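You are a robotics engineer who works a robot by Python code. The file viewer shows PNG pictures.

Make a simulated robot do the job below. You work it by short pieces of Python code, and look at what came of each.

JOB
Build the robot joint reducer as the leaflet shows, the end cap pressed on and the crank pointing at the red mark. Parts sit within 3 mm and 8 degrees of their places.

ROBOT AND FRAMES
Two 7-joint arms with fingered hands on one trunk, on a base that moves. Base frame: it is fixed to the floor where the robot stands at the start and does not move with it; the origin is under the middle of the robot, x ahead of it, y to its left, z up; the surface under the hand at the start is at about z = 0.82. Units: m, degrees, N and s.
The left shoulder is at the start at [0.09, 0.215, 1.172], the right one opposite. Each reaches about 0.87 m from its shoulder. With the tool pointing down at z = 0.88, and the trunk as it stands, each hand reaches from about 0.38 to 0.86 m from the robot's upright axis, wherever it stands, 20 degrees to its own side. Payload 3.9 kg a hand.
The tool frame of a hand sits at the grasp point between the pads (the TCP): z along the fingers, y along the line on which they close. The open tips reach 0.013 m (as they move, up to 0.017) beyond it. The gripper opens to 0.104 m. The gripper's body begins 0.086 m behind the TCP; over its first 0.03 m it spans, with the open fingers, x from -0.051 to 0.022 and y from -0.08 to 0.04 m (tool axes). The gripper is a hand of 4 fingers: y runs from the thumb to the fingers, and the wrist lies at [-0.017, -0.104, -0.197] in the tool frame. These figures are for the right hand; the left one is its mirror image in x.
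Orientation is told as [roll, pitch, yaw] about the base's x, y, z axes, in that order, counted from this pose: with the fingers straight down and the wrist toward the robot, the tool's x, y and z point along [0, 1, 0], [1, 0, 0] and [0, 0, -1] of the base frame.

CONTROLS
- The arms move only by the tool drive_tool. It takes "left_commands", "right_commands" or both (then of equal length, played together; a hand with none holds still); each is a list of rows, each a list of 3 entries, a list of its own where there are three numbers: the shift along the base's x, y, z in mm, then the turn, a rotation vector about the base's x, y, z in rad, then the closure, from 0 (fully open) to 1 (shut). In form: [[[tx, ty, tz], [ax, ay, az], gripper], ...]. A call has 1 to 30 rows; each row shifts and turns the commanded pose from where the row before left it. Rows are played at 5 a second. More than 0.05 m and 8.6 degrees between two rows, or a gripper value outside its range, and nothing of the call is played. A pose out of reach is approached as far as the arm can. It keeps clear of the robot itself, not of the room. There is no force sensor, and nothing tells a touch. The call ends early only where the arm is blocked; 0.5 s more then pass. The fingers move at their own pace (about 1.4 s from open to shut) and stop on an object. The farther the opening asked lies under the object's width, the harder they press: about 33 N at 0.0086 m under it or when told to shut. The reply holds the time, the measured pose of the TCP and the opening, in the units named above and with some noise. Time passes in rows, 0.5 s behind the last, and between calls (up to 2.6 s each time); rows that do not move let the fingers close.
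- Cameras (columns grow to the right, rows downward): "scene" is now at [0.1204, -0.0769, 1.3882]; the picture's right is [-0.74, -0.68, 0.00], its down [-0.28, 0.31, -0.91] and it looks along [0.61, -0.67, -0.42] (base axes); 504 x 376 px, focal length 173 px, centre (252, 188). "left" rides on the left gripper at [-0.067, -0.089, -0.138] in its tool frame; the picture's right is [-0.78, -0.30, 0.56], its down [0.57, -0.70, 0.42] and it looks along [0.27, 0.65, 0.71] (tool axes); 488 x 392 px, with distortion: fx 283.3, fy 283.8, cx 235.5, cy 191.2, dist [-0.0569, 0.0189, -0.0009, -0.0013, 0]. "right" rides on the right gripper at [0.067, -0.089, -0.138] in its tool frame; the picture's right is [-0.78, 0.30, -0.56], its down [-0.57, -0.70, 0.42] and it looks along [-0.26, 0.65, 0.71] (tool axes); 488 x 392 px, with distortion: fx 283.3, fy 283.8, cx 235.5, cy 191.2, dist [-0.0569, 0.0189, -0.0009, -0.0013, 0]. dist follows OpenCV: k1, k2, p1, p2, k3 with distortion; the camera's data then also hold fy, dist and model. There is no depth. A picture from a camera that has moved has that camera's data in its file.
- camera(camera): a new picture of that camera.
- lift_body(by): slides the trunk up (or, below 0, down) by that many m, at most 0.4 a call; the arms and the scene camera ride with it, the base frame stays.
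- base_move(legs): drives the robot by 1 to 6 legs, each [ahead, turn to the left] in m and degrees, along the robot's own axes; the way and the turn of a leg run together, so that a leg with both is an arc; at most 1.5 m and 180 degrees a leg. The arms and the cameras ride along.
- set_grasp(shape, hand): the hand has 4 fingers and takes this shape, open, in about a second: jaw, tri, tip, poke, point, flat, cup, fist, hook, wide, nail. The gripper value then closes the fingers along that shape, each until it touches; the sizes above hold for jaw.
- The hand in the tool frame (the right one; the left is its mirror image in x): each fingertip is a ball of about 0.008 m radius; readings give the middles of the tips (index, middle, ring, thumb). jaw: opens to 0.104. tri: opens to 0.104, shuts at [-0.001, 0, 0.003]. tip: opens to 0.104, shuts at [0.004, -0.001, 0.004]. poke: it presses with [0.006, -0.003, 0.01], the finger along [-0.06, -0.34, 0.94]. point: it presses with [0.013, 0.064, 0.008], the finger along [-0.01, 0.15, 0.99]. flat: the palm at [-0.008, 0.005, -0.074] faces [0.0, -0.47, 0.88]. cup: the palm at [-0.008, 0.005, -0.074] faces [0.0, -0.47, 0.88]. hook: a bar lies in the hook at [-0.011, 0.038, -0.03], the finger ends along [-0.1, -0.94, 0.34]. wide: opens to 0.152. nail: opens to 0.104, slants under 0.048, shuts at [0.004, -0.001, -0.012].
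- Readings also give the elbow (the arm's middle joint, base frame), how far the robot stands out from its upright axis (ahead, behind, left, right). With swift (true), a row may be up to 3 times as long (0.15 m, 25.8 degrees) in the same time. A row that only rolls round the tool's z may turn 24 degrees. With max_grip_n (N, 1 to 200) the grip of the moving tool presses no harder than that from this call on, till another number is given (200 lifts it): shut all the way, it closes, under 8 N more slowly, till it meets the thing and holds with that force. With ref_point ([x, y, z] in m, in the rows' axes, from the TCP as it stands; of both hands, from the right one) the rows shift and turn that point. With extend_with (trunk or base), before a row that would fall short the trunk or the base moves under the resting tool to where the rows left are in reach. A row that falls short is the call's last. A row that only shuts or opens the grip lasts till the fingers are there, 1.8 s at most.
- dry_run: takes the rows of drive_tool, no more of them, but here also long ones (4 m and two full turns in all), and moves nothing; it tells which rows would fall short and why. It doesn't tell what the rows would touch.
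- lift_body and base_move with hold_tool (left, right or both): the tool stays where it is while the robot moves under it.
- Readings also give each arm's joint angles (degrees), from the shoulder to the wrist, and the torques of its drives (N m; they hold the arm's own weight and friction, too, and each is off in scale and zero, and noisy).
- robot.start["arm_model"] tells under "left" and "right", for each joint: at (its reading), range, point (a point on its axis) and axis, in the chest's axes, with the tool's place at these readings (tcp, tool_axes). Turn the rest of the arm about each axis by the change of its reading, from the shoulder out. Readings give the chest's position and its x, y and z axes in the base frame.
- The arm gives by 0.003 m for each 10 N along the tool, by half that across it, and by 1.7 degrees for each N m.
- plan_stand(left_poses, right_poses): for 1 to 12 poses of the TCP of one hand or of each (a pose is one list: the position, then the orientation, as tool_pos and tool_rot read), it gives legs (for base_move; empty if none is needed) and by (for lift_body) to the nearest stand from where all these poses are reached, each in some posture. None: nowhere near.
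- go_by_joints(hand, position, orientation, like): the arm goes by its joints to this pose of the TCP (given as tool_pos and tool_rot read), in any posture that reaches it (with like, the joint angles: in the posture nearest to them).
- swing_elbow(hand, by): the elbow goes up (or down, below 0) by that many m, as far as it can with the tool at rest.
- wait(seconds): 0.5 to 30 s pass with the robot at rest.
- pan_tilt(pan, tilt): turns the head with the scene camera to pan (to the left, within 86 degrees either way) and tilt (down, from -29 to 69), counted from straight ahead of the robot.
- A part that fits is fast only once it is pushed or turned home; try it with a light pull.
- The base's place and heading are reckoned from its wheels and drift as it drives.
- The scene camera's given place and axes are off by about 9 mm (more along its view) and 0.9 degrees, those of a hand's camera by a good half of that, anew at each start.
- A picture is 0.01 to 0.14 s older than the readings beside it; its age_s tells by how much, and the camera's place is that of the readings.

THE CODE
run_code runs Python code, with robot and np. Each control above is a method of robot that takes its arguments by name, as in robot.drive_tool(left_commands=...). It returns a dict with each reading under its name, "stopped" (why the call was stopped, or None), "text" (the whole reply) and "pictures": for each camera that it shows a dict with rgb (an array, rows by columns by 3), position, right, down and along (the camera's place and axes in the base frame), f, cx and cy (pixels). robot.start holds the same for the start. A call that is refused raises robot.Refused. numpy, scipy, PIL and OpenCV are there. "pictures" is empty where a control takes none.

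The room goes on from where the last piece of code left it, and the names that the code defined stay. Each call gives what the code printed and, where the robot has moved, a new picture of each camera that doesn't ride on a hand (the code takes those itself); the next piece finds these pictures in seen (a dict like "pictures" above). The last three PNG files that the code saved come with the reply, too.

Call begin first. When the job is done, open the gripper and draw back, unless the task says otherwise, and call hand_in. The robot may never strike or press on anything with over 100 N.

Request:
begin()

```text
The code runs in /workdir/runs/start0.
time: 0.0
left_tool_pos: [0.6003, -0.0902, 1.1382]
left_tool_rot: [0.0, 0.1, 0.1]
left_gripper_width: 0.1038
left_shape: jaw
left_fingertips: [[-0.0123, 0.0589, 0.0033], [0.0111, 0.0605, 0.0042], [0.0343, 0.0604, 0.0003], [-0.0002, -0.0603, 0.0008]]
left_joint angles: [106.6, 32.6, -68.7, 69.7, -106.0, 85.8, -120.4]
left_joint torques: [19.34, 7.11, 7.39, -2.33, 0.07, -0.49, 0.12]
left_elbow: [0.3587, 0.2342, 1.2744]
right_tool_pos: [0.3355, -0.5061, 1.124]
right_tool_rot: [0.0, 0.0, 0.0]
right_gripper_width: 0.1036
right_shape: jaw
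right_fingertips: [[0.0121, 0.0591, 0.0035], [-0.0113, 0.0596, 0.0051], [-0.0349, 0.0592, -0.0005], [0.0002, -0.061, 0.0008]]
right_joint angles: [-12.0, 60.0, 64.9, 128.5, 84.3, -110.9, 9.7]
right_joint torques: [2.54, 12.56, 4.34, 1.82, -0.65, 0.65, -0.2]
right_elbow: [0.0378, -0.4878, 1.0286]
trunk travel left (down, up): [-0.6, 0.34]
robot x, y, heading: [-0.0024, 0.0011, 0.0]
stands out: [0.677, 0.235, 0.304, 0.562]
chest position: [0.0002, -0.0016, 1.1473]
chest axes: [[1.0, 0.0, -0.0002], [0.0, 1.0, 0.0002], [0.0002, -0.0002, 1.0]]
head pan, tilt: [-47.5, 24.6]
at 0 s; pictures: scene
```

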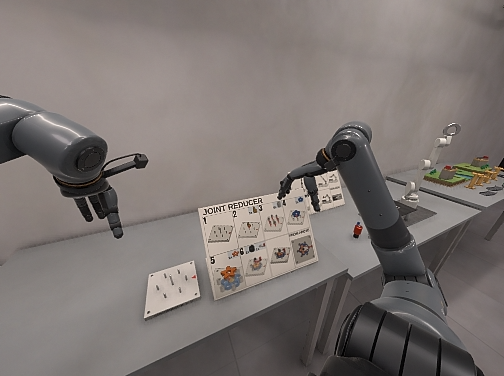

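```python
from PIL import Image
import cv2, json
print(robot.start.keys())
print(robot.start['arm_model'])
def save(p,name,scale=2):
    im=Image.fromarray(p['rgb']); im=im.resize((im.width*scale,im.height*scale),Image.LANCZOS); im.save(name)
for c in ['scene','left','right']:
    r=robot.camera(camera=c)
    p=r['pictures'][c]
    print({k:v for k,v in p.items() if k!='rgb'})
    save(p,c+'.png')
```

```text
dict_keys(['stopped', 'text', 'time', 'left_tool_pos', 'left_tool_rot', 'left_gripper_width', 'left_shape', 'left_fingertips', 'left_joint angles', 'left_joint torques', 'left_elbow', 'right_tool_pos', 'right_tool_rot', 'right_gripper_width', 'right_shape', 'right_fingertips', 'right_joint angles', 'right_joint torques', 'right_elbow', 'trunk travel left (down, up)', 'robot x, y, heading', 'stands out', 'chest position', 'chest axes', 'head pan, tilt', 'pictures', 'arm_model'])
{'left': {'at': [106.56, 32.62, -68.67, 69.67, -106.03, 85.83, -120.36], 'range': [[-66.0, 170.0], [-23.0, 147.0], [-147.0, 147.0], [2.0, 144.0], [-164.0, 164.0], [-115.0, 115.0], [-172.0, 172.0]], 'point': [[0.0698, 0.1537, 0.0001], [0.0895, 0.2155, 0.0253], [0.1697, 0.2305, 0.0549], [0.3607, 0.2363, 0.128], [0.4338, 0.1574, 0.1629], [0.4949, -0.0731, 0.1879], [0.528, -0.0731, 0.1439]], 'axis': [[0.0, -0.9554, -0.2954], [-0.2852, -0.2831, 0.9157], [-0.9239, -0.1731, -0.3413], [0.3585, -0.0794, -0.9301], [-0.4465, 0.8604, -0.2456], [0.6889, 0.5057, 0.5193], [-0.602, 0.0001, 0.7985]], 'slides': [False, False, False, False, False, False, False], 'tcp': [0.5993, -0.09, -0.0087], 'tool_axes': [[-0.0002, 1.0, -0.0002], [1.0, 0.0002, 0.0002], [0.0002, -0.0002, -1.0]]}, 'right': {'at': [-12.03, 60.0, 64.86, 128.45, 84.26, -110.87, 9.71], 'range': [[-66.0, 170.0], [-23.0, 147.0], [-147.0, 147.0], [2.0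, 144.0], [-164.0, 164.0], [-115.0, 115.0], [-172.0, 172.0]], 'point': [[0.0698, -0.1533, 0.0001], [0.0655, -0.2227, 0.0005], [0.0523, -0.2974, -0.0415], [0.0375, -0.4862, -0.1191], [0.1009, -0.498, -0.0262], [0.2299, -0.5222, 0.1745], [0.263, -0.5222, 0.1306]], 'axis': [[0.0, -0.9553, 0.2957], [-0.9781, 0.0616, 0.199], [-0.1528, -0.8614, -0.4845], [-0.8253, -0.1585, 0.5421], [0.5208, 0.1576, 0.839], [0.1348, -0.9857, 0.1015], [0.6021, 0.0001, -0.7984]], 'slides': [False, False, False, False, False, False, False], 'tcp': [0.3344, -0.5053, -0.022], 'tool_axes': [[-0.0002, 1.0, 0.0], [1.0, 0.0002, 0.0004], [0.0004, 0.0, -1.0]]}}
{'position': array([ 0.1204, -0.0769,  1.3882]), 'right': array([-0.7377, -0.6752,  0.    ]), 'down': array([-0.2814,  0.3075, -0.909 ]), 'along': array([ 0.6137, -0.6705, -0.4168]), 'f': 173.4, 'cx': 252.0, 'cy': 188.0, 'age_s': 0.055}
{'position': array([ 0.5113, -0.1576,  1.2763]), 'right': array([-0.296 , -0.7755, -0.5577]), 'down': array([-0.7017,  0.5727, -0.4238]), 'along': array([ 0.648 ,  0.2659, -0.7137]), 'f': 283.3, 'cx': 235.5, 'cy': 191.2, 'fy': 283.8, 'dist': array([-0.0569,  0.0189, -0.0009, -0.0013,  0.    ]), 'model': 'radial', 'age_s': 0.048}
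{'position': array([ 0.2455, -0.4394,  1.2622]), 'right': array([ 0.2971, -0.7764,  0.556 ]), 'down': array([-0.7007, -0.5728, -0.4254]), 'along': array([ 0.6487, -0.2631, -0.7142]), 'f': 283.3, 'cx': 235.5, 'cy': 191.2, 'fy': 283.8, 'dist': array([-0.0569,  0.0189, -0.0009, -0.0013,  0.    ]), 'model': 'radial', 'age_s': 0.032}
at 0 s; pictures: scene.png, left.png, right.png
```

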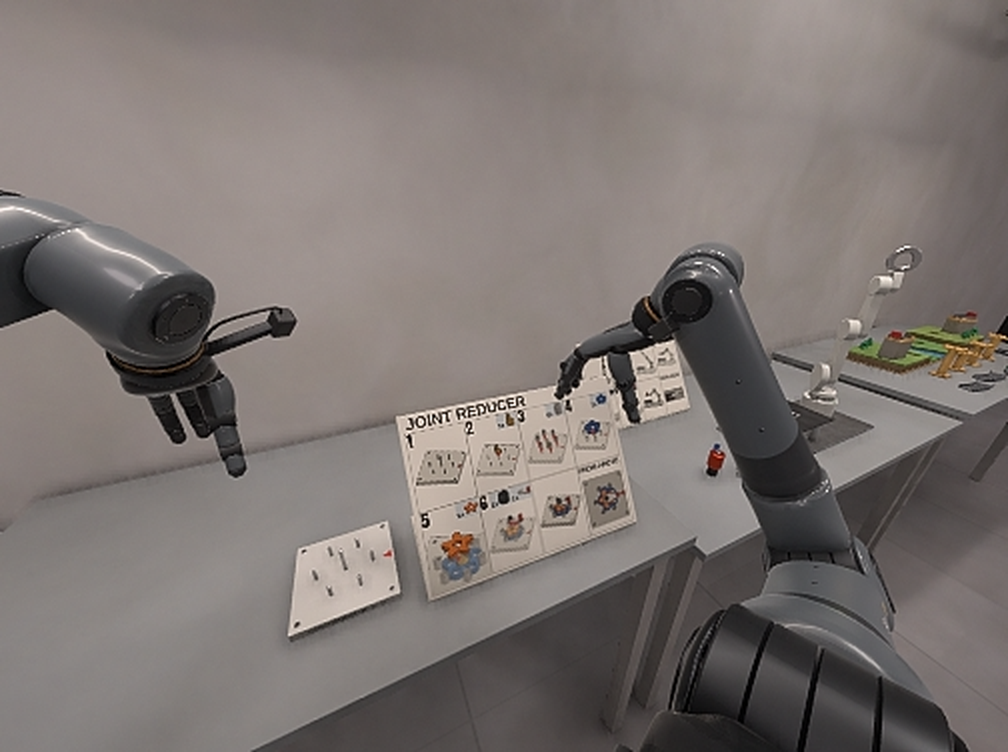

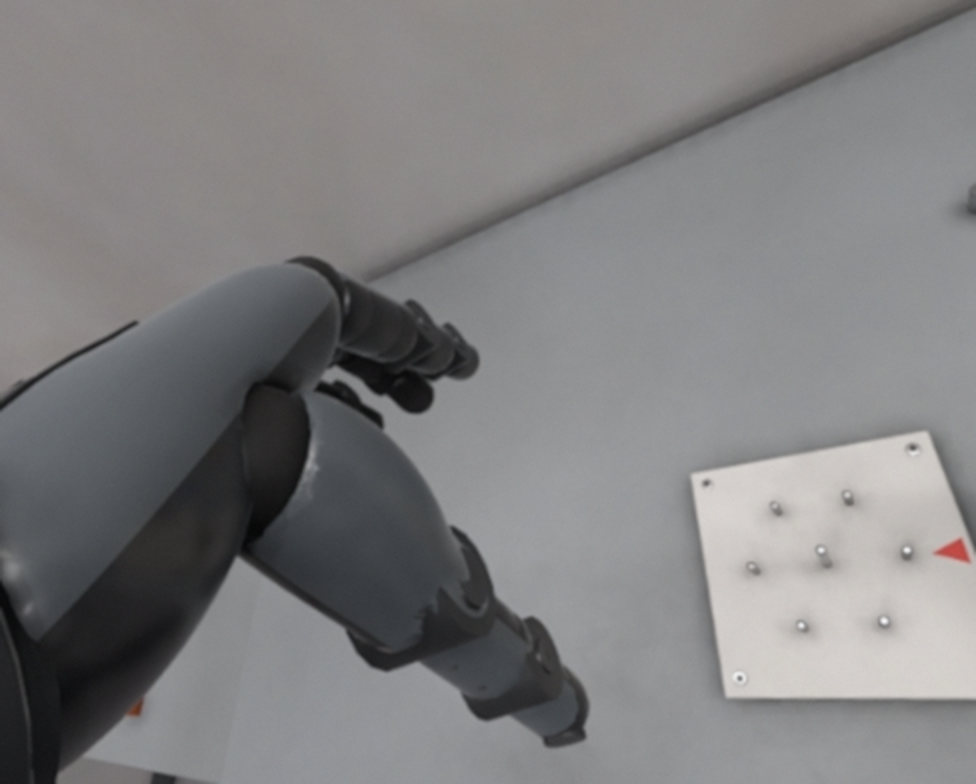

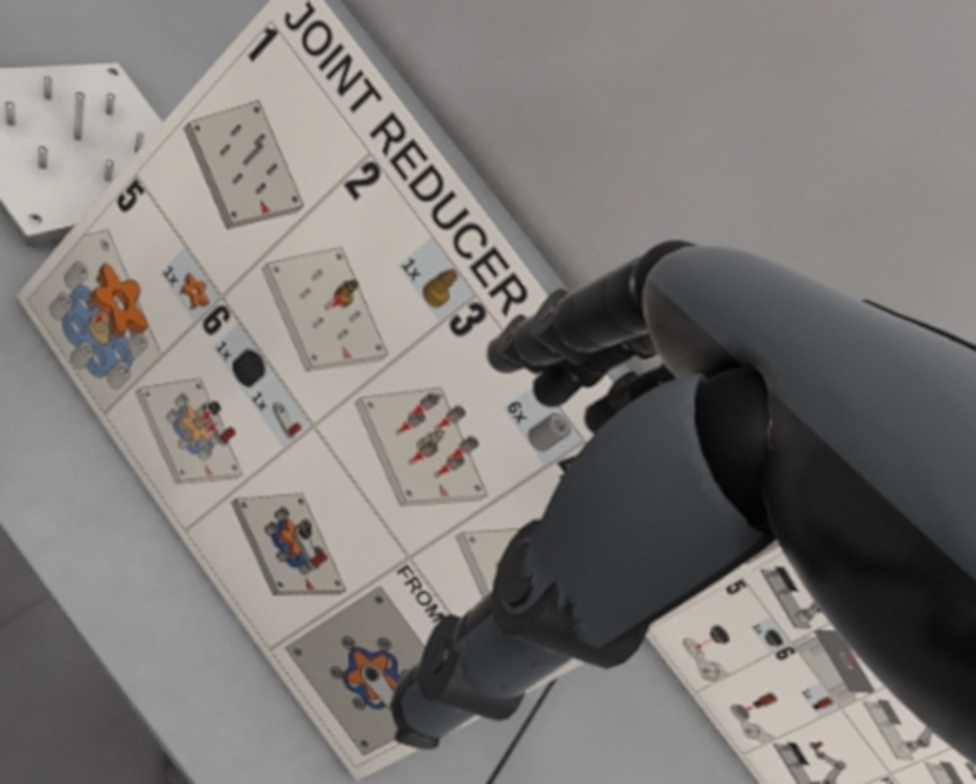

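```python
for i,(pa,ti) in enumerate([(-10,45),(35,40)]):
    r=robot.pan_tilt(pan=pa,tilt=ti)
    p=robot.camera(camera='scene')['pictures']['scene']
    print({k:v for k,v in p.items() if k!='rgb'})
    save(p,f's{i}.png')
```

```text
{'position': array([ 0.1391, -0.0161,  1.3533]), 'right': array([-1.754e-01, -9.845e-01, -2.000e-04]), 'down': array([-0.6967,  0.1242, -0.7065]), 'along': array([ 0.6956, -0.1238, -0.7077]), 'f': 173.4, 'cx': 252.0, 'cy': 188.0, 'age_s': 0.024}
{'position': array([0.1278, 0.0541, 1.3613]), 'right': array([ 5.735e-01, -8.192e-01, -2.000e-04]), 'down': array([-0.5272, -0.3689, -0.7655]), 'along': array([ 0.627 ,  0.4392, -0.6434]), 'f': 173.4, 'cx': 252.0, 'cy': 188.0, 'age_s': 0.039}
at 3 s; pictures: scene, s0.png, s1.png
```

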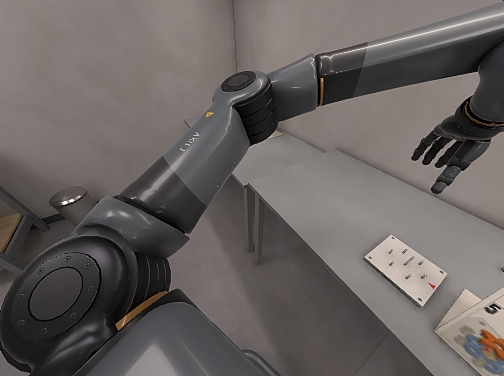

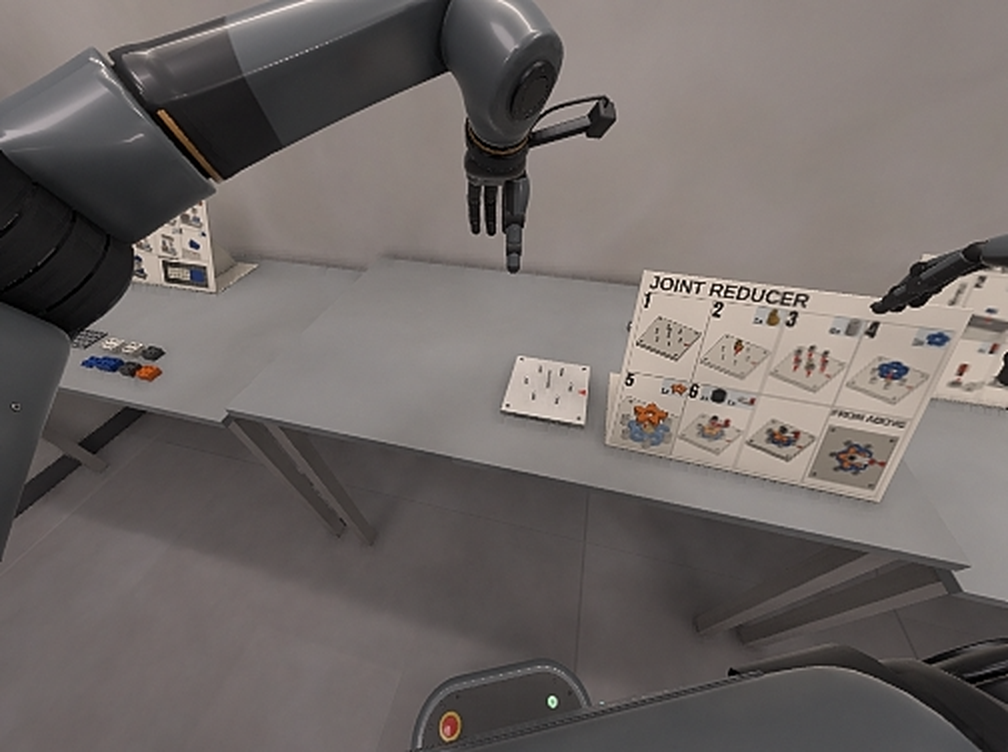

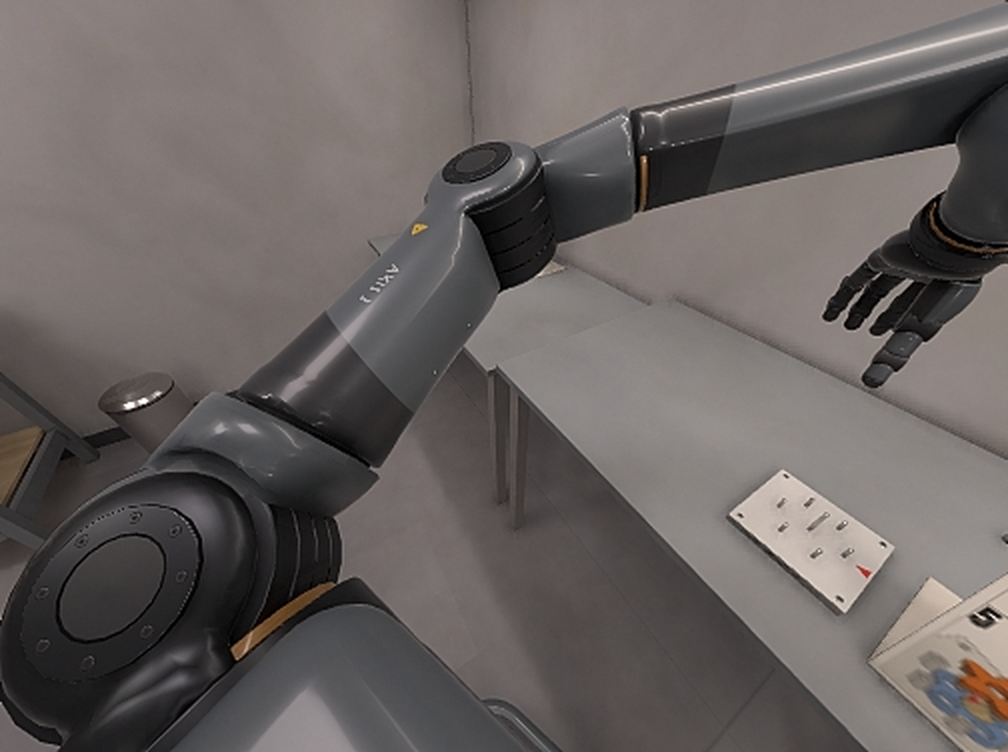

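```python
from scipy.spatial.transform import Rotation as Rot
R0=np.array([[0,1,0],[1,0,0],[0,0,-1.]]).T
def rpy2R(rpy): return Rot.from_euler('xyz',rpy,degrees=True).as_matrix()@R0
def R2rpy(R): return Rot.from_matrix(R@R0.T).as_euler('xyz',degrees=True)
def Kd(p):
    K=np.array([[p['f'],0,p['cx']],[0,p.get('fy',p['f']),p['cy']],[0,0,1.]])
    d=np.array(p.get('dist',np.zeros(5)),float)
    return K,d
def camR(p): return np.array([p['right'],p['down'],p['along']],float).T
def ray(p,u,v):
    K,d=Kd(p)
    x=cv2.undistortPoints(np.array([[[u,v]]],float),K,d)[0,0]
    r=camR(p)@np.array([x[0],x[1],1.]); return r/np.linalg.norm(r)
def hit(p,u,v,z=0.82):
    r=ray(p,u,v); o=np.array(p['position']); return o+r*(z-o[2])/r[2]
def proj(p,X):
    X=np.atleast_2d(np.array(X,float)); K,d=Kd(p)
    Xc=(X-np.array(p['position']))@camR(p)
    uv,_=cv2.projectPoints(Xc,np.zeros(3),np.zeros(3),K,d)
    return uv[:,0]
def tri(obs):
    A=np.zeros((3,3));b=np.zeros(3)
    for p,u,v in obs:
        r=ray(p,u,v);M=np.eye(3)-np.outer(r,r);A+=M;b+=M@np.array(p['position'])
    X=np.linalg.solve(A,b)
    return X,[np.round(proj(p,X)[0]-[u,v],1) for p,u,v in obs]
np.set_printoptions(precision=4,suppress=True,linewidth=150)
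robot.pan_tilt(pan=-10,tilt=45)
S0=robot.camera(camera='scene')['pictures']['scene']
for n,(u,v) in dict(plate=(546,390),pl1=(515,356),pl2=(591,365),pl3=(585,424),pl4=(501,412),leafL=(606,445),leafR=(882,501),tblFL=(228,411),tblFR=(968,567),tblBL=(385,257),thing=(628,327)).items():
    print(n,hit(S0,u/2,v/2))
L0=robot.camera(camera='left')['pictures']['left']
Rr0=robot.camera(camera='right')['pictures']['right']
print(hit(L0,412,280),hit(L0,486,100))
print(tri([(S0,644/2,270/2),(Rr0,290/2,-15/2)]))
```

```text
plate [ 0.6092 -0.1887  0.82  ]
pl1 [ 0.7253 -0.1459  0.82  ]
pl2 [ 0.6656 -0.3081  0.82  ]
pl3 [ 0.5104 -0.2392  0.82  ]
pl4 [ 0.5674 -0.086   0.82  ]
leafL [ 0.4584 -0.2607  0.82  ]
leafR [ 0.281  -0.6551  0.82  ]
tblFL [0.6643 0.4451 0.82  ]
tblFR [ 0.1781 -0.6839  0.82  ]
tblBL [1.2846 0.1816 0.82  ]
thing [ 0.7835 -0.4497  0.82  ]
[ 0.5991 -0.1752  0.82  ] [ 0.7672 -0.4263  0.82  ]
(array([ 0.5811, -0.3133,  1.0847]), [array([-0.1,  3.1]), array([ 4.4, -7.2])])
at 4 s; pictures: scene
```

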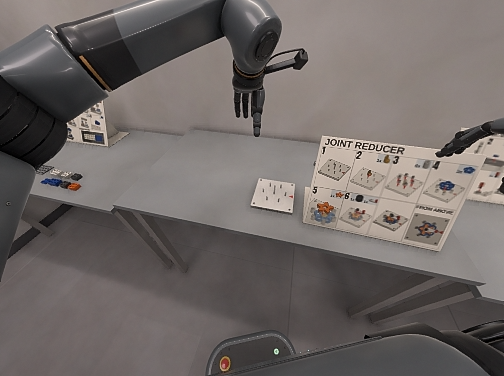

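```python
last={}
def upd(r):
    last.update(r)
    if r.get('stopped'): print('STOPPED',r['stopped'])
    return r
def st(h=None):
    for hh in ([h] if h else ['left','right']):
        print(hh,last[hh+'_tool_pos'],last[hh+'_tool_rot'],'w',last[hh+'_gripper_width'],'q',last[hh+'_joint angles'])
def pic(c,name=None,scale=2):
    r=upd(robot.camera(camera=c)); p=r['pictures'][c]
    if name: save(p,name,scale)
    return p
upd(robot.lift_body(by=0.2)); st()
r=robot.dry_run(left_commands=[[[0,0,0],[0,0,-1.0],0]]); print(r['text'])
robot.pan_tilt(pan=-35,tilt=45)
S1=pic('scene','s1.png')
```

```text
left [0.5995, -0.0896, 1.338] [0.0, 0.1, 0.1] w 0.1038 q [106.3, 32.7, -68.5, 69.9, -106.3, 85.9, -120.3]
right [0.3345, -0.505, 1.3246] [0.0, 0.0, 0.0] w 0.1036 q [-12.1, 59.8, 64.8, 128.6, 84.1, -110.9, 9.6]
left hand would fall short: row 1 (row 1: joint 7 at its end (1 is at the shoulder); short by 0.0 m and 12.0 degrees; another posture of the arm reaches the last pose; with extend_with the robot looks for a place from which the rows are in reach)
left fingertips at the last pose, as now bent (base frame): [[0.621, -0.146, 1.335], [0.641, -0.135, 1.334], [0.661, -0.122, 1.338], [0.567, -0.04, 1.337]]
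at 9 s; pictures: scene, s1.png
```

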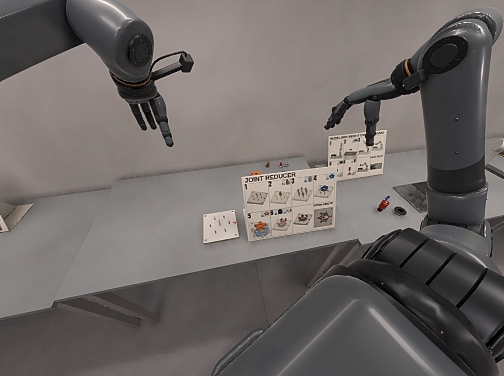

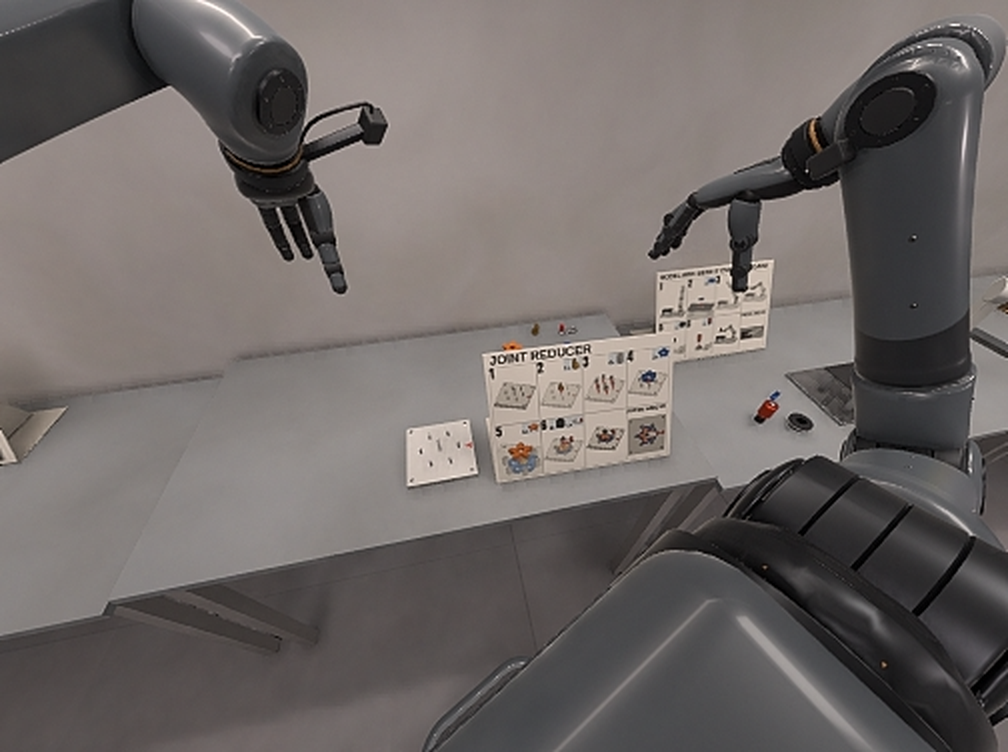

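```python
from scipy.optimize import least_squares
AM=robot.start['arm_model']
def fk(h,q,full=False):
    m=AM[h]; R=np.eye(3); t=np.zeros(3); pts=[]
    for i in range(7):
        a=np.array(m['axis'][i],float); a/=np.linalg.norm(a); p=np.array(m['point'][i])
        pts.append(R@p+t)
        Ri=Rot.from_rotvec(a*np.radians(q[i]-m['at'][i])).as_matrix()
        t=t+R@(p-Ri@p); R=R@Ri
    T=R@np.array(m['tcp'])+t; RT=R@np.array(m['tool_axes']).T
    return (T,RT,np.array(pts)) if full else (T,RT)
def chest():
    return np.array(last['chest position']),np.array(last['chest axes']).T
for h in ['left','right']:
    T,RT,pts=fk(h,last[h+'_joint angles'],True); c,C=chest()
    print(C@T+c,R2rpy(C@RT)); print(pts@C.T+c); print(np.linalg.norm(np.diff(pts,axis=0),axis=1))
for n,(u,v) in dict(orange=(512,347),cam=(535,333),crank=(563,333),tblFL=(108,602),tblFR=(717,478),tblBL=(238,358),tblBR=(605,314),leafL=(499,483),leafR=(668,456)).items():
    print(n,hit(S1,u/2,v/2))
print(tri([(S0,644/2,270/2),(S1,483/2,353/2)]))
print(tri([(S0,969/2,307/2),(S1,675/2,333/2)]))
print(last['stands out'])
```

```text
[ 0.5997 -0.0889  1.3378] [ 0.0406 -0.0023  0.0404]
[[ 0.0701  0.154   1.3481]
 [ 0.0898  0.2158  1.3732]
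 [ 0.1701  0.231   1.4025]
 [ 0.3614  0.2373  1.4748]
 [ 0.4345  0.1583  1.5096]
 [ 0.4953 -0.0722  1.5344]
 [ 0.5284 -0.0722  1.4904]]
[0.0696 0.0868 0.2046 0.1131 0.2398 0.0551]
[ 0.3343 -0.5051  1.3244] [-0.0553  0.0925  0.012 ]
[[ 0.0701 -0.153   1.348 ]
 [ 0.0658 -0.2224  1.3484]
 [ 0.0524 -0.2969  1.3061]
 [ 0.0373 -0.4854  1.2279]
 [ 0.1009 -0.4973  1.3206]
 [ 0.2302 -0.5218  1.5211]
 [ 0.2632 -0.5218  1.4771]]
[0.0695 0.0867 0.2047 0.1131 0.2398 0.055 ]
orange [ 0.8224 -0.5706  0.82  ]
cam [ 0.8374 -0.6784  0.82  ]
crank [ 0.7826 -0.757   0.82  ]
tblFL [0.6625 0.4477 0.82  ]
tblFR [ 0.1715 -0.6856  0.82  ]
tblBL [1.2741 0.1708 0.82  ]
tblBR [ 0.7791 -0.9578  0.82  ]
leafL [ 0.4497 -0.2649  0.82  ]
leafR [ 0.2731 -0.6421  0.82  ]
(array([ 0.5862, -0.3179,  1.0904]), [array([1.1, 0.4]), array([-0.8, -0.1])])
(array([ 0.4057, -0.6863,  1.0956]), [array([3.5, 1.5]), array([-1.7, -0.7])])
[0.677, 0.235, 0.305, 0.562]
at 9 s; pictures: none, as the robot has not moved
```

```python
grip={'left':0.0,'right':0.0}
def pose(h): return np.array(last[h+'_tool_pos'],float),rpy2R(last[h+'_tool_rot'])
def mkrows(p0,Ra,p1,Rb,g,step=0.03,astep=6.0,nmin=1):
    d=np.array(p1)-p0; rv=Rot.from_matrix(Rb@Ra.T).as_rotvec()
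    n=int(max(nmin,np.ceil(np.linalg.norm(d)/step),np.ceil(np.degrees(np.linalg.norm(rv))/astep)))
    return [[list(map(float,d/n*1000)),list(map(float,rv/n)),float(g)] for _ in range(n)]
def play(h,rows,**kw):
    r=None
    for i in range(0,len(rows),30):
        r=upd(robot.drive_tool(**{h+'_commands':rows[i:i+30]},**kw))
        if r['stopped']: print(r['text'][:600]); break
    return r
def moveto(h,p,R=None,g=None,step=0.03,astep=6.0,check=True,**kw):
    p0,Ra=pose(h)
    if R is None: R=Ra
    R=np.array(R,float)
    if R.shape==(3,): R=rpy2R(R)
    if g is None: g=grip[h]
    rows=mkrows(p0,Ra,p,R,g,step,astep)
    if check and len(rows)<=30:
        t=robot.dry_run(**{h+'_commands':rows})['text']
        if 'fall short' in t and 'would fall short' in t:
            print('NOT MOVED:',t); return None
    grip[h]=g
    return play(h,rows,**kw)
print(robot.dry_run(right_commands=[[[200,0,0],[0,0,0],0]]))
moveto('right',[0.60,-0.48,1.30],[0,15,-10]); st('right')
P=pic('right','r.png')
```

```text
{'stopped': None, 'text': 'every row is in reach\nright fingertips at the last pose, as now bent (base frame): [[0.594, -0.494, 1.322], [0.595, -0.517, 1.321], [0.595, -0.541, 1.325], [0.475, -0.506, 1.324]]', 'every row is in reach': '', 'right fingertips at the last pose, as now bent (base frame)': [[0.594, -0.494, 1.322], [0.595, -0.517, 1.321], [0.595, -0.541, 1.325], [0.475, -0.506, 1.324]], 'pictures': {}}
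right [0.6021, -0.4788, 1.2969] [0.0, 15.1, -10.1] w 0.1037 q [54.2, 76.8, -24.7, 81.5, 75.3, -95.2, 21.8]
at 11 s; pictures: scene, r.png
```

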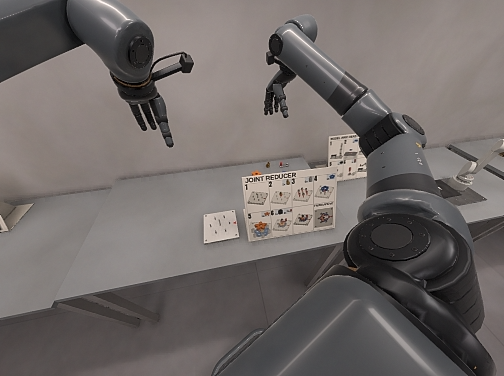

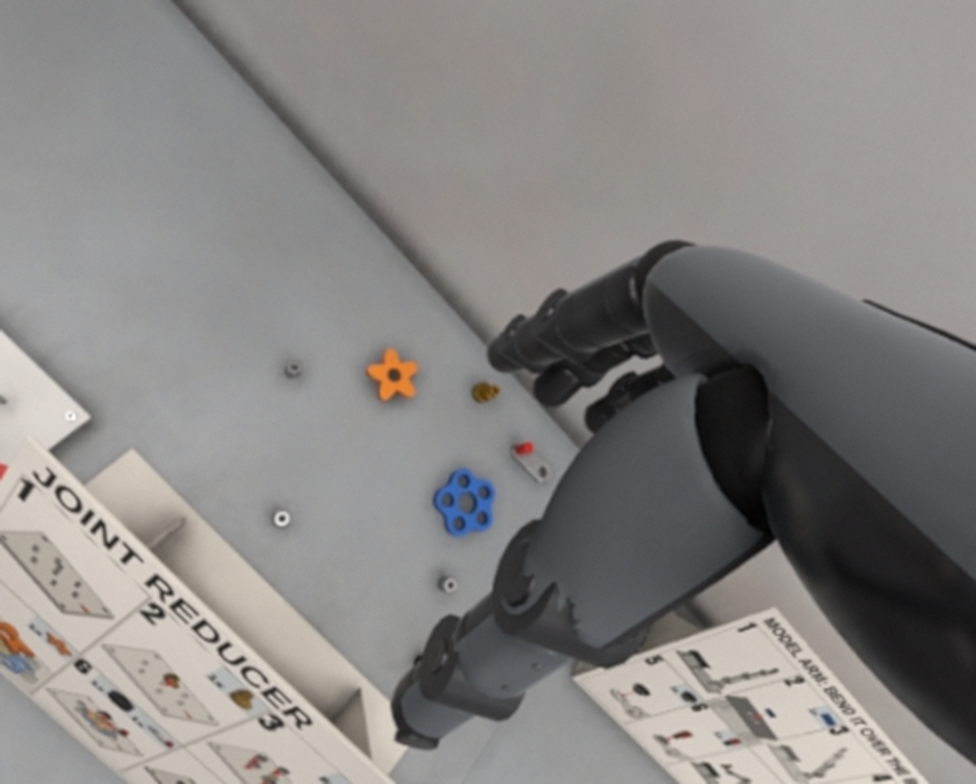

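```python
P1=P
moveto('right',[0.50,-0.65,1.28],[10,18,-25]); st('right')
P2=pic('right','r.png')
```

```text
right [0.4988, -0.6526, 1.285] [10.2, 17.6, -24.6] w 0.1037 q [37.8, 91.4, -14.6, 63.6, 89.8, -90.5, 13.6]
at 13 s; pictures: scene, r.png
```

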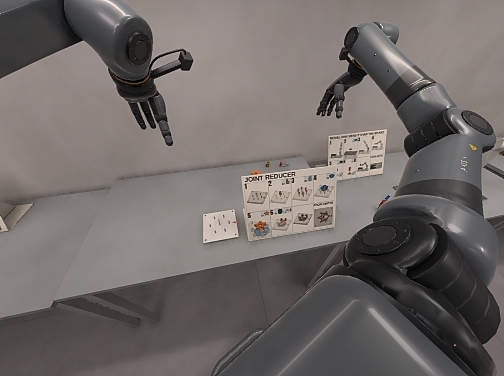

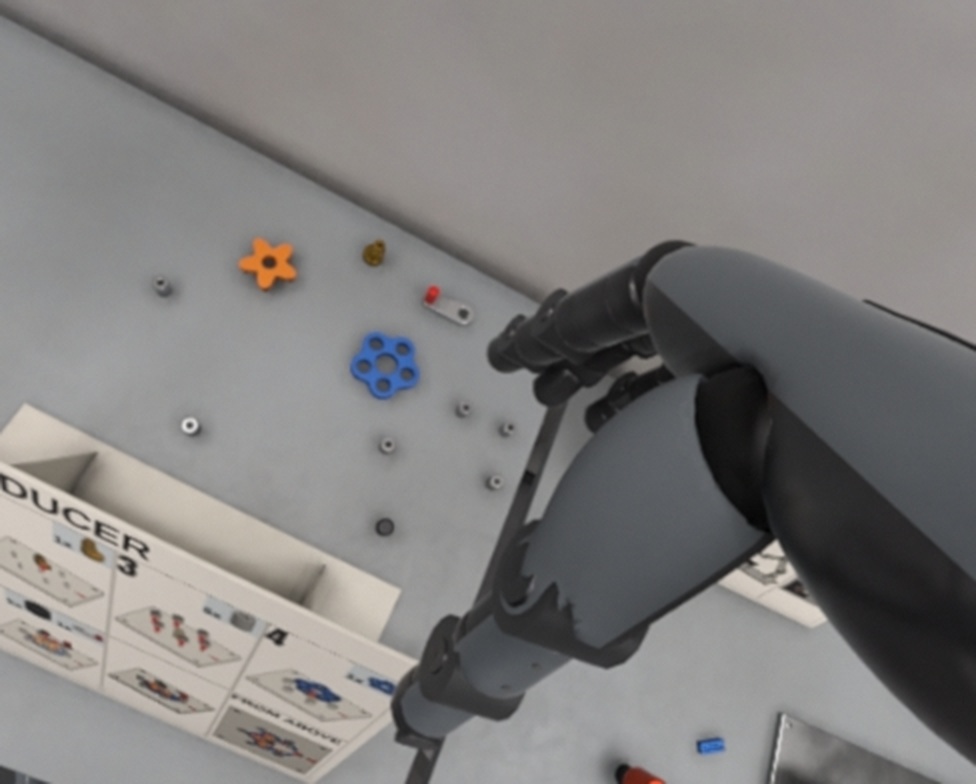

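```python
th=np.radians(-23.4); U=np.array([np.cos(th),np.sin(th),0]); V=np.array([-np.sin(th),np.cos(th),0])
def uv(X): return np.array([X@U,X@V,X[2]])
def xyz(u,v,z): return u*U+v*V+np.array([0,0,z])
parts2=dict(r1=(161,285),r2=(190,425),r3=(388,445),r4=(464,408),r5=(507,428),r6=(495,482),cap=(385,527),blue=(386,365),star=(269,262),cam=(374,255),crankhole=(463,314),crankknob=(432,294),standBL=(26,405),standBR=(400,591))
for n,(a,b) in parts2.items(): print(n,hit(P2,a/2,b/2,0.83),uv(hit(P2,a/2,b/2,0.83)))
for n,(a,b) in dict(r1=(293,369),r2=(282,518),r3=(449,584),blue=(465,502),star=(394,374),crankhole=(542,471),standBL=(133,449)).items():
    X,e=tri([(P1,a/2,b/2),(P2,parts2[n][0]/2,parts2[n][1]/2)]); print(n,X,uv(X),e)
print('leafTL',uv(np.array([0.5862,-0.3179,1.09])),uv(np.array([0.4057,-0.6863,1.0956])))
print(uv(hit(S0,520/2,660/2,0.3)),hit(S0,520/2,660/2,0.3),hit(S0,520/2,660/2,0.2))
print(robot.plan_stand(right_poses=[list(xyz(1.03,-0.29,0.84))+[0,0,-23]])['text'])
```

```text
r1 [ 0.7563 -0.4396  0.83  ] [ 0.8686 -0.1031  0.83  ]
r2 [ 0.6055 -0.491   0.83  ] [ 0.7507 -0.2101  0.83  ]
r3 [ 0.5996 -0.6962  0.83  ] [ 0.8267 -0.4008  0.83  ]
r4 [ 0.65  -0.784  0.83 ] [ 0.9079 -0.4614  0.83  ]
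r5 [ 0.63   -0.8383  0.83  ] [ 0.9111 -0.5192  0.83  ]
r6 [ 0.5647 -0.8229  0.83  ] [ 0.8451 -0.5309  0.83  ]
cap [ 0.5105 -0.6976  0.83  ] [ 0.7455 -0.4374  0.83  ]
blue [ 0.6929 -0.6889  0.83  ] [ 0.9095 -0.3571  0.83  ]
star [ 0.8024 -0.5467  0.83  ] [ 0.9535 -0.1831  0.83  ]
cam [ 0.8327 -0.6662  0.83  ] [ 1.0288 -0.2807  0.83  ]
crankhole [ 0.7705 -0.781   0.83  ] [ 1.0173 -0.4108  0.83  ]
crankknob [ 0.7916 -0.7406  0.83  ] [ 1.0207 -0.3653  0.83  ]
standBL [ 0.6127 -0.3415  0.83  ] [ 0.6979 -0.0701  0.83  ]
standBR [ 0.4452 -0.7167  0.83  ] [ 0.6932 -0.481   0.83  ]
r1 [ 0.7554 -0.4426  0.8386] [ 0.8691 -0.1061  0.8386] [array([-1. ,  0.9]), array([ 0.6, -1.2])]
r2 [ 0.6055 -0.4943  0.8435] [ 0.752  -0.2132  0.8435] [array([-1.1,  1. ]), array([ 0.7, -1.3])]
r3 [ 0.6    -0.6954  0.8434] [ 0.8268 -0.3999  0.8434] [array([-1. ,  1.1]), array([ 0.6, -1.3])]
blue [ 0.6963 -0.6902  0.8301] [ 0.9132 -0.3569  0.8301] [array([-1.,  1.]), array([ 0.7, -1.3])]
star [ 0.8008 -0.5487  0.8405] [ 0.9529 -0.1855  0.8405] [array([-1.1,  1. ]), array([ 0.7, -1.4])]
crankhole [ 0.7724 -0.7815  0.8337] [ 1.0193 -0.4105  0.8337] [array([-1. ,  0.9]), array([ 0.6, -1.3])]
standBL [ 0.6182 -0.3382  0.819 ] [ 0.7016 -0.0648  0.819 ] [array([-1.5,  1.2]), array([ 1. , -1.5])]
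leafTL [ 0.6642 -0.0589  1.09  ] [ 0.6449 -0.4687  1.0956]
[0.2458 0.0283 0.3   ] [ 0.2368 -0.0716  0.3   ] [ 0.2461 -0.0769  0.2   ]
legs: [[0.0, -45.0], [0.3182, 0.0], [0.0, 45.0]]
by: -0.1
at 13 s; pictures: scene
```

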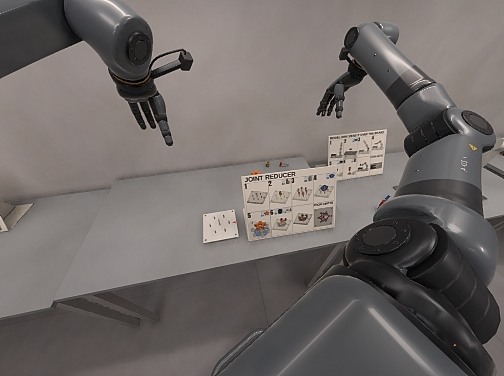

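```python
def Rt(yaw=0,pitch=0,roll=0):
    # orientation relative to the table frame
    return Rot.from_euler('z',np.degrees(th),degrees=True).as_matrix()@rpy2R([roll,pitch,yaw])
moveto('right',xyz(0.47,-0.42,1.28),Rt(0,-15)); st('right')
moveto('right',xyz(0.47,-0.45,1.0),Rt(0,-15)); st('right')
LF=[pic('right','r.png')]
```

```text
right [0.2627, -0.5735, 1.2792] [-0.2, -14.7, -23.6] w 0.1037 q [-26.7, 36.1, 76.0, 140.7, 66.9, -94.8, 7.8]
right [0.2551, -0.5963, 1.0] [0.1, -14.9, -23.4] w 0.1037 q [-39.9, 11.1, 45.6, 126.2, 51.3, -53.0, -17.4]
at 19 s; pictures: scene, r.png
```

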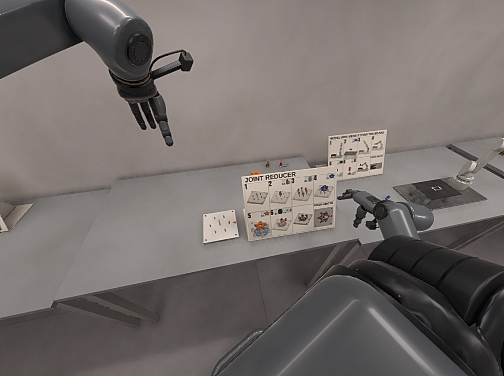

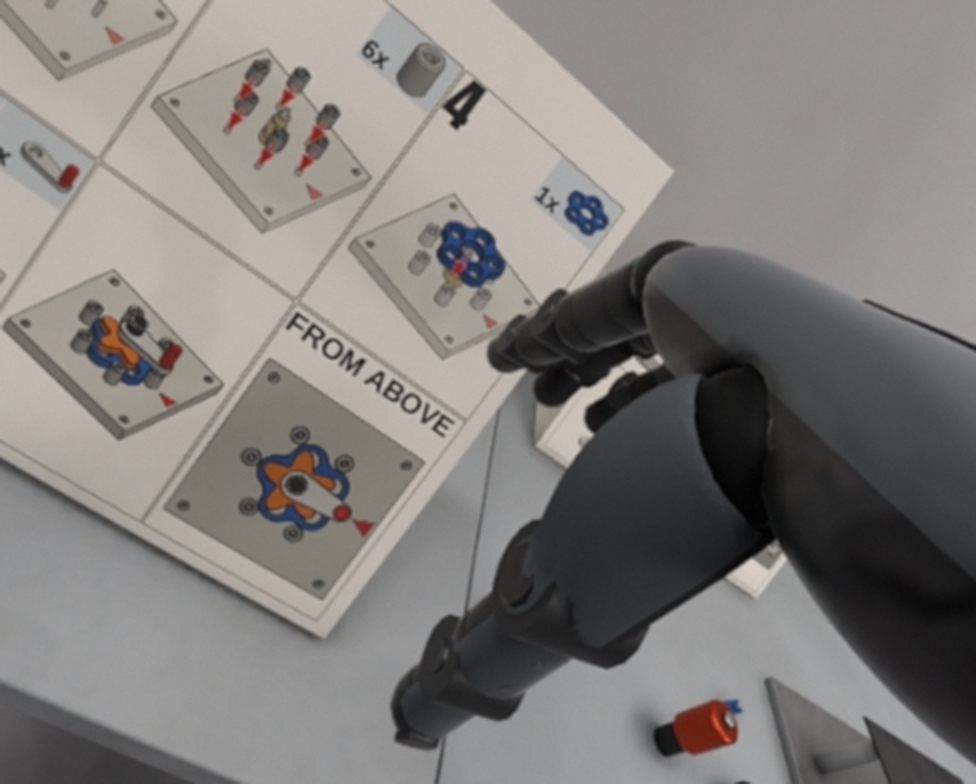

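```python
def avgpic(c,n=4):
    ps=[pic(c) for _ in range(n)]
    p=dict(ps[-1]); p['rgb']=np.mean([q['rgb'].astype(float) for q in ps],0).round().astype(np.uint8)
    for k in ['position','right','down','along']: p[k]=np.mean([q[k] for q in ps],0)
    p['tool']=pose(c) if c!='scene' else None
    return p
def rectify(p,O,ex,ey,w,h,res):
    # O: top left corner, ex, ey unit vectors, w,h metres
    xs=np.arange(0,w,res); ys=np.arange(0,h,res)
    G=O[None,None]+xs[None,:,None]*ex+ys[:,None,None]*ey
    m=proj(p,G.reshape(-1,3)).reshape(len(ys),len(xs),2).astype(np.float32)
    return cv2.remap(p['rgb'],m[...,0],m[...,1],cv2.INTER_CUBIC)
LF=[avgpic('right')]
for v in [-0.32,-0.19]:
    moveto('right',xyz(0.47,v,1.0),Rt(0,-15)); LF.append(avgpic('right'))
st('right')
ey=xyz(-0.135,0,-0.27); ey/=np.linalg.norm(ey); O=xyz(0.655,-0.05,1.09)
Image.fromarray(rectify(LF[0],O-0.2*V,-V,ey,0.24,0.31,0.00028)).save('a.png')
Image.fromarray(rectify(LF[1],O-0.08*V,-V,ey,0.26,0.31,0.00028)).save('b.png')
Image.fromarray(rectify(LF[2],O,-V,ey,0.24,0.31,0.00028)).save('c.png')
```

```text
right [0.3553, -0.359, 1.001] [-0.2, -15.3, -23.2] w 0.1037 q [-46.5, 13.2, -5.4, 141.3, -16.2, -48.3, 34.3]
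at 22 s; pictures: scene, a.png, b.png, c.png
```

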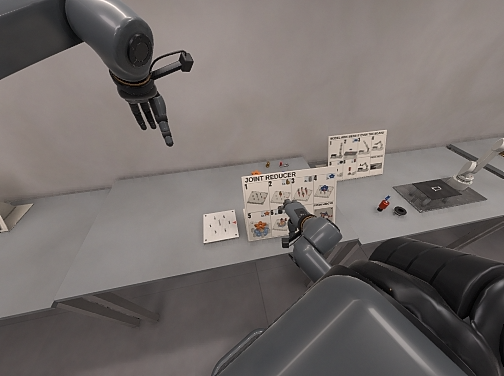

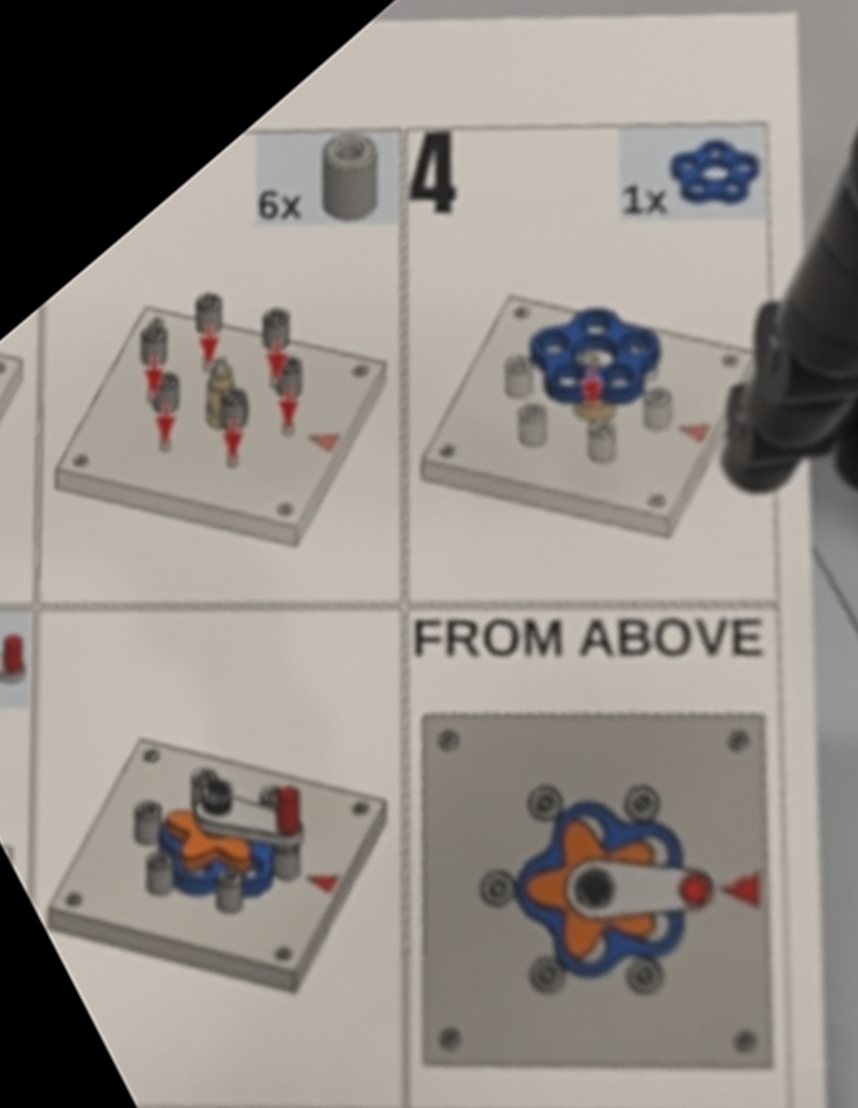

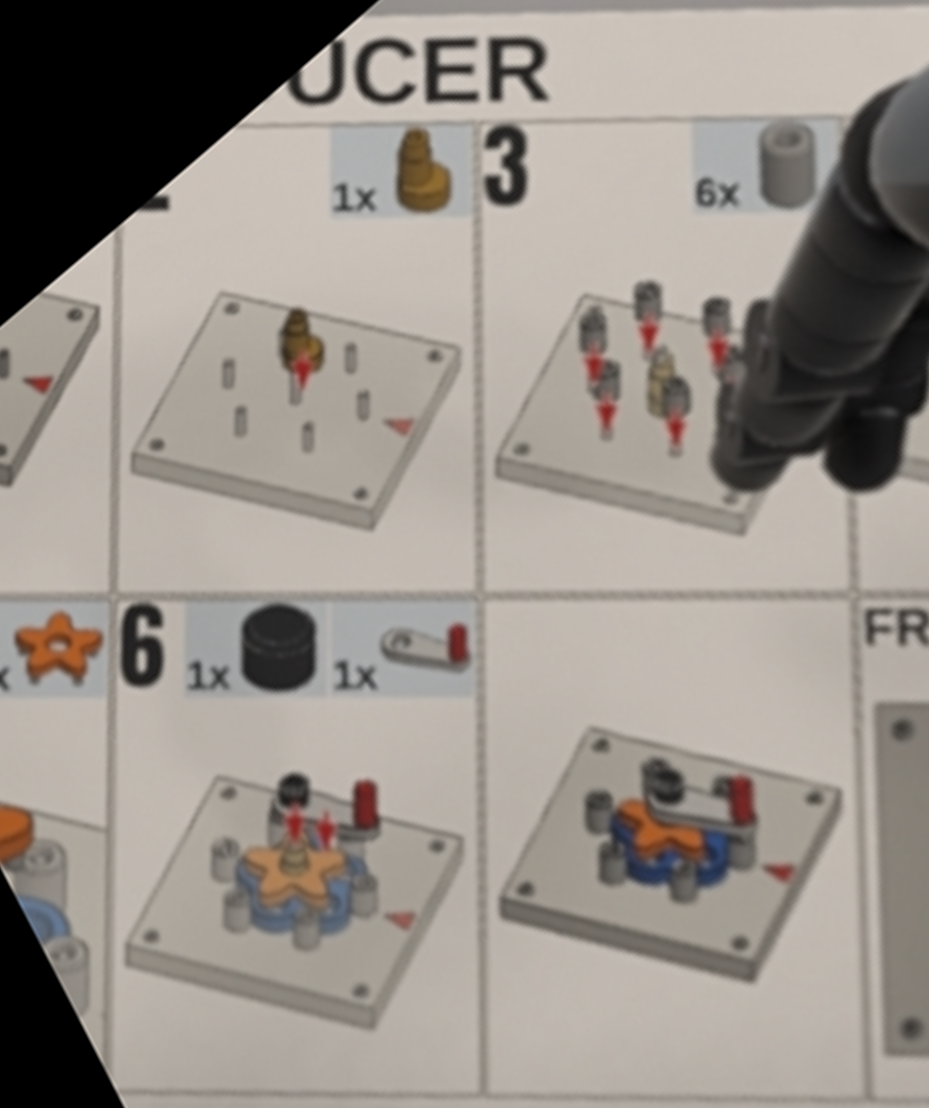

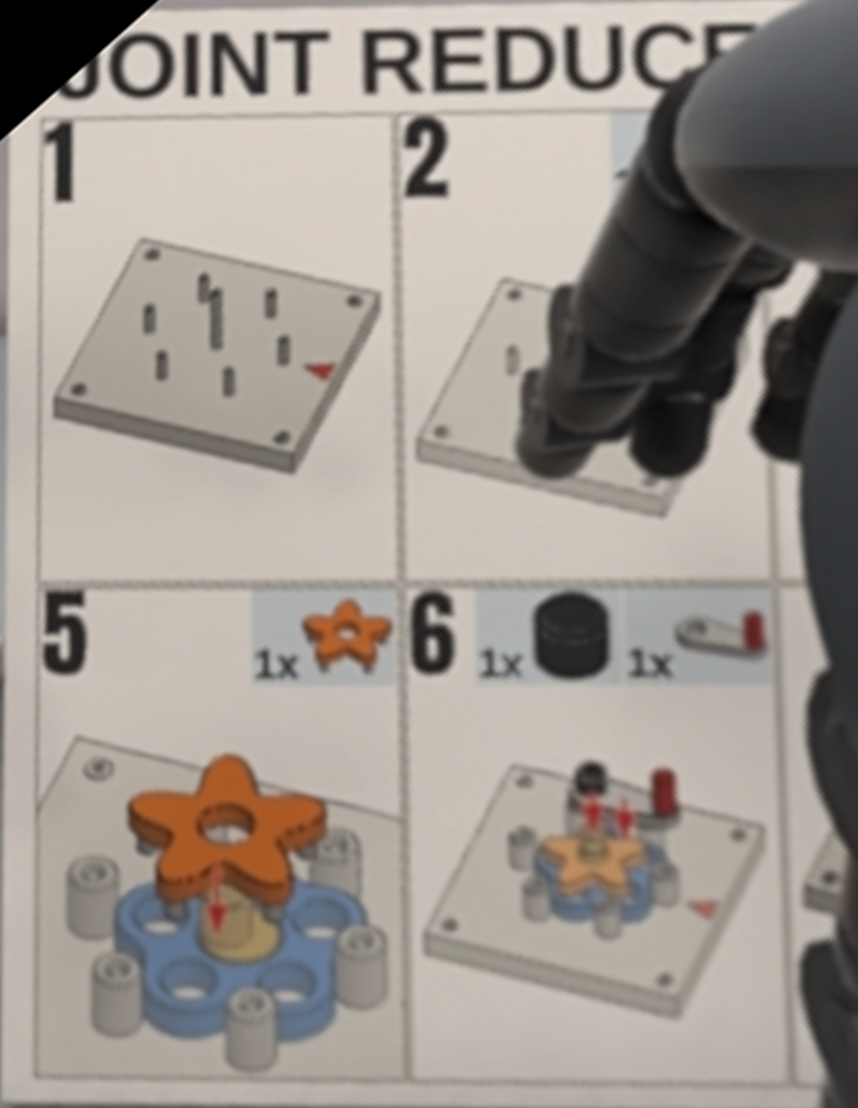

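```python
moveto('right',[0.28,-0.50,1.12],[0,0,0]); st('right')
for o in ([0,15,100],[0,20,120],[0,0,130]):
    p0,Ra=pose('right')
    print(o,robot.dry_run(right_commands=mkrows(p0,Ra,[0.25,-0.45,1.12],rpy2R(o),0))['text'][:300])
```

```text
NOT MOVED: right hand would fall short: row 5, 6, 7 (row 5: joint 2 at its end (1 is at the shoulder); short by 0.024 m and 3.0 degrees; another posture of the arm reaches the last pose; with extend_with the robot looks for a place from which the rows are in reach)
right fingertips at the last pose, as now bent (base frame): [[0.338, -0.49, 1.117], [0.339, -0.513, 1.116], [0.339, -0.537, 1.12], [0.219, -0.503, 1.119]]
right [0.3553, -0.359, 1.001] [-0.2, -15.3, -23.2] w 0.1037 q [-46.5, 13.2, -5.4, 141.3, -16.2, -48.3, 34.3]
[0, 15, 100] right hand would fall short: row 7, 8, 9, 10, 11, 12, 13, 14, 15, 16, 17, 18, 19, 20, 21 (row 7: joint 7 at its end (1 is at the shoulder); short by 0.007 m and 5.0 degrees; another posture of the arm reaches the last pose; with extend_with the robot looks for a place from which the rows are in reac
[0, 20, 120] right hand would fall short: row 8, 9, 10, 11, 12, 13, 14, 15, 16, 17, 18, 19, 20, 21, 22, 23, 24, 25 (row 8: joint 7 at its end (1 is at the shoulder); short by 0.004 m and 3.0 degrees; another posture of the arm reaches the last pose; with extend_with the robot looks for a place from which the row
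[0, 0, 130] right hand would fall short: row 7, 8 (row 7: joint 1, 4 at its end (1 is at the shoulder); short by 0.009 m and 6.0 degrees; another posture of the arm reaches the last pose; with extend_with the robot looks for a place from which the rows are in reach)
right fingertips at the last pose, as now ben
at 22 s; pictures: scene
```

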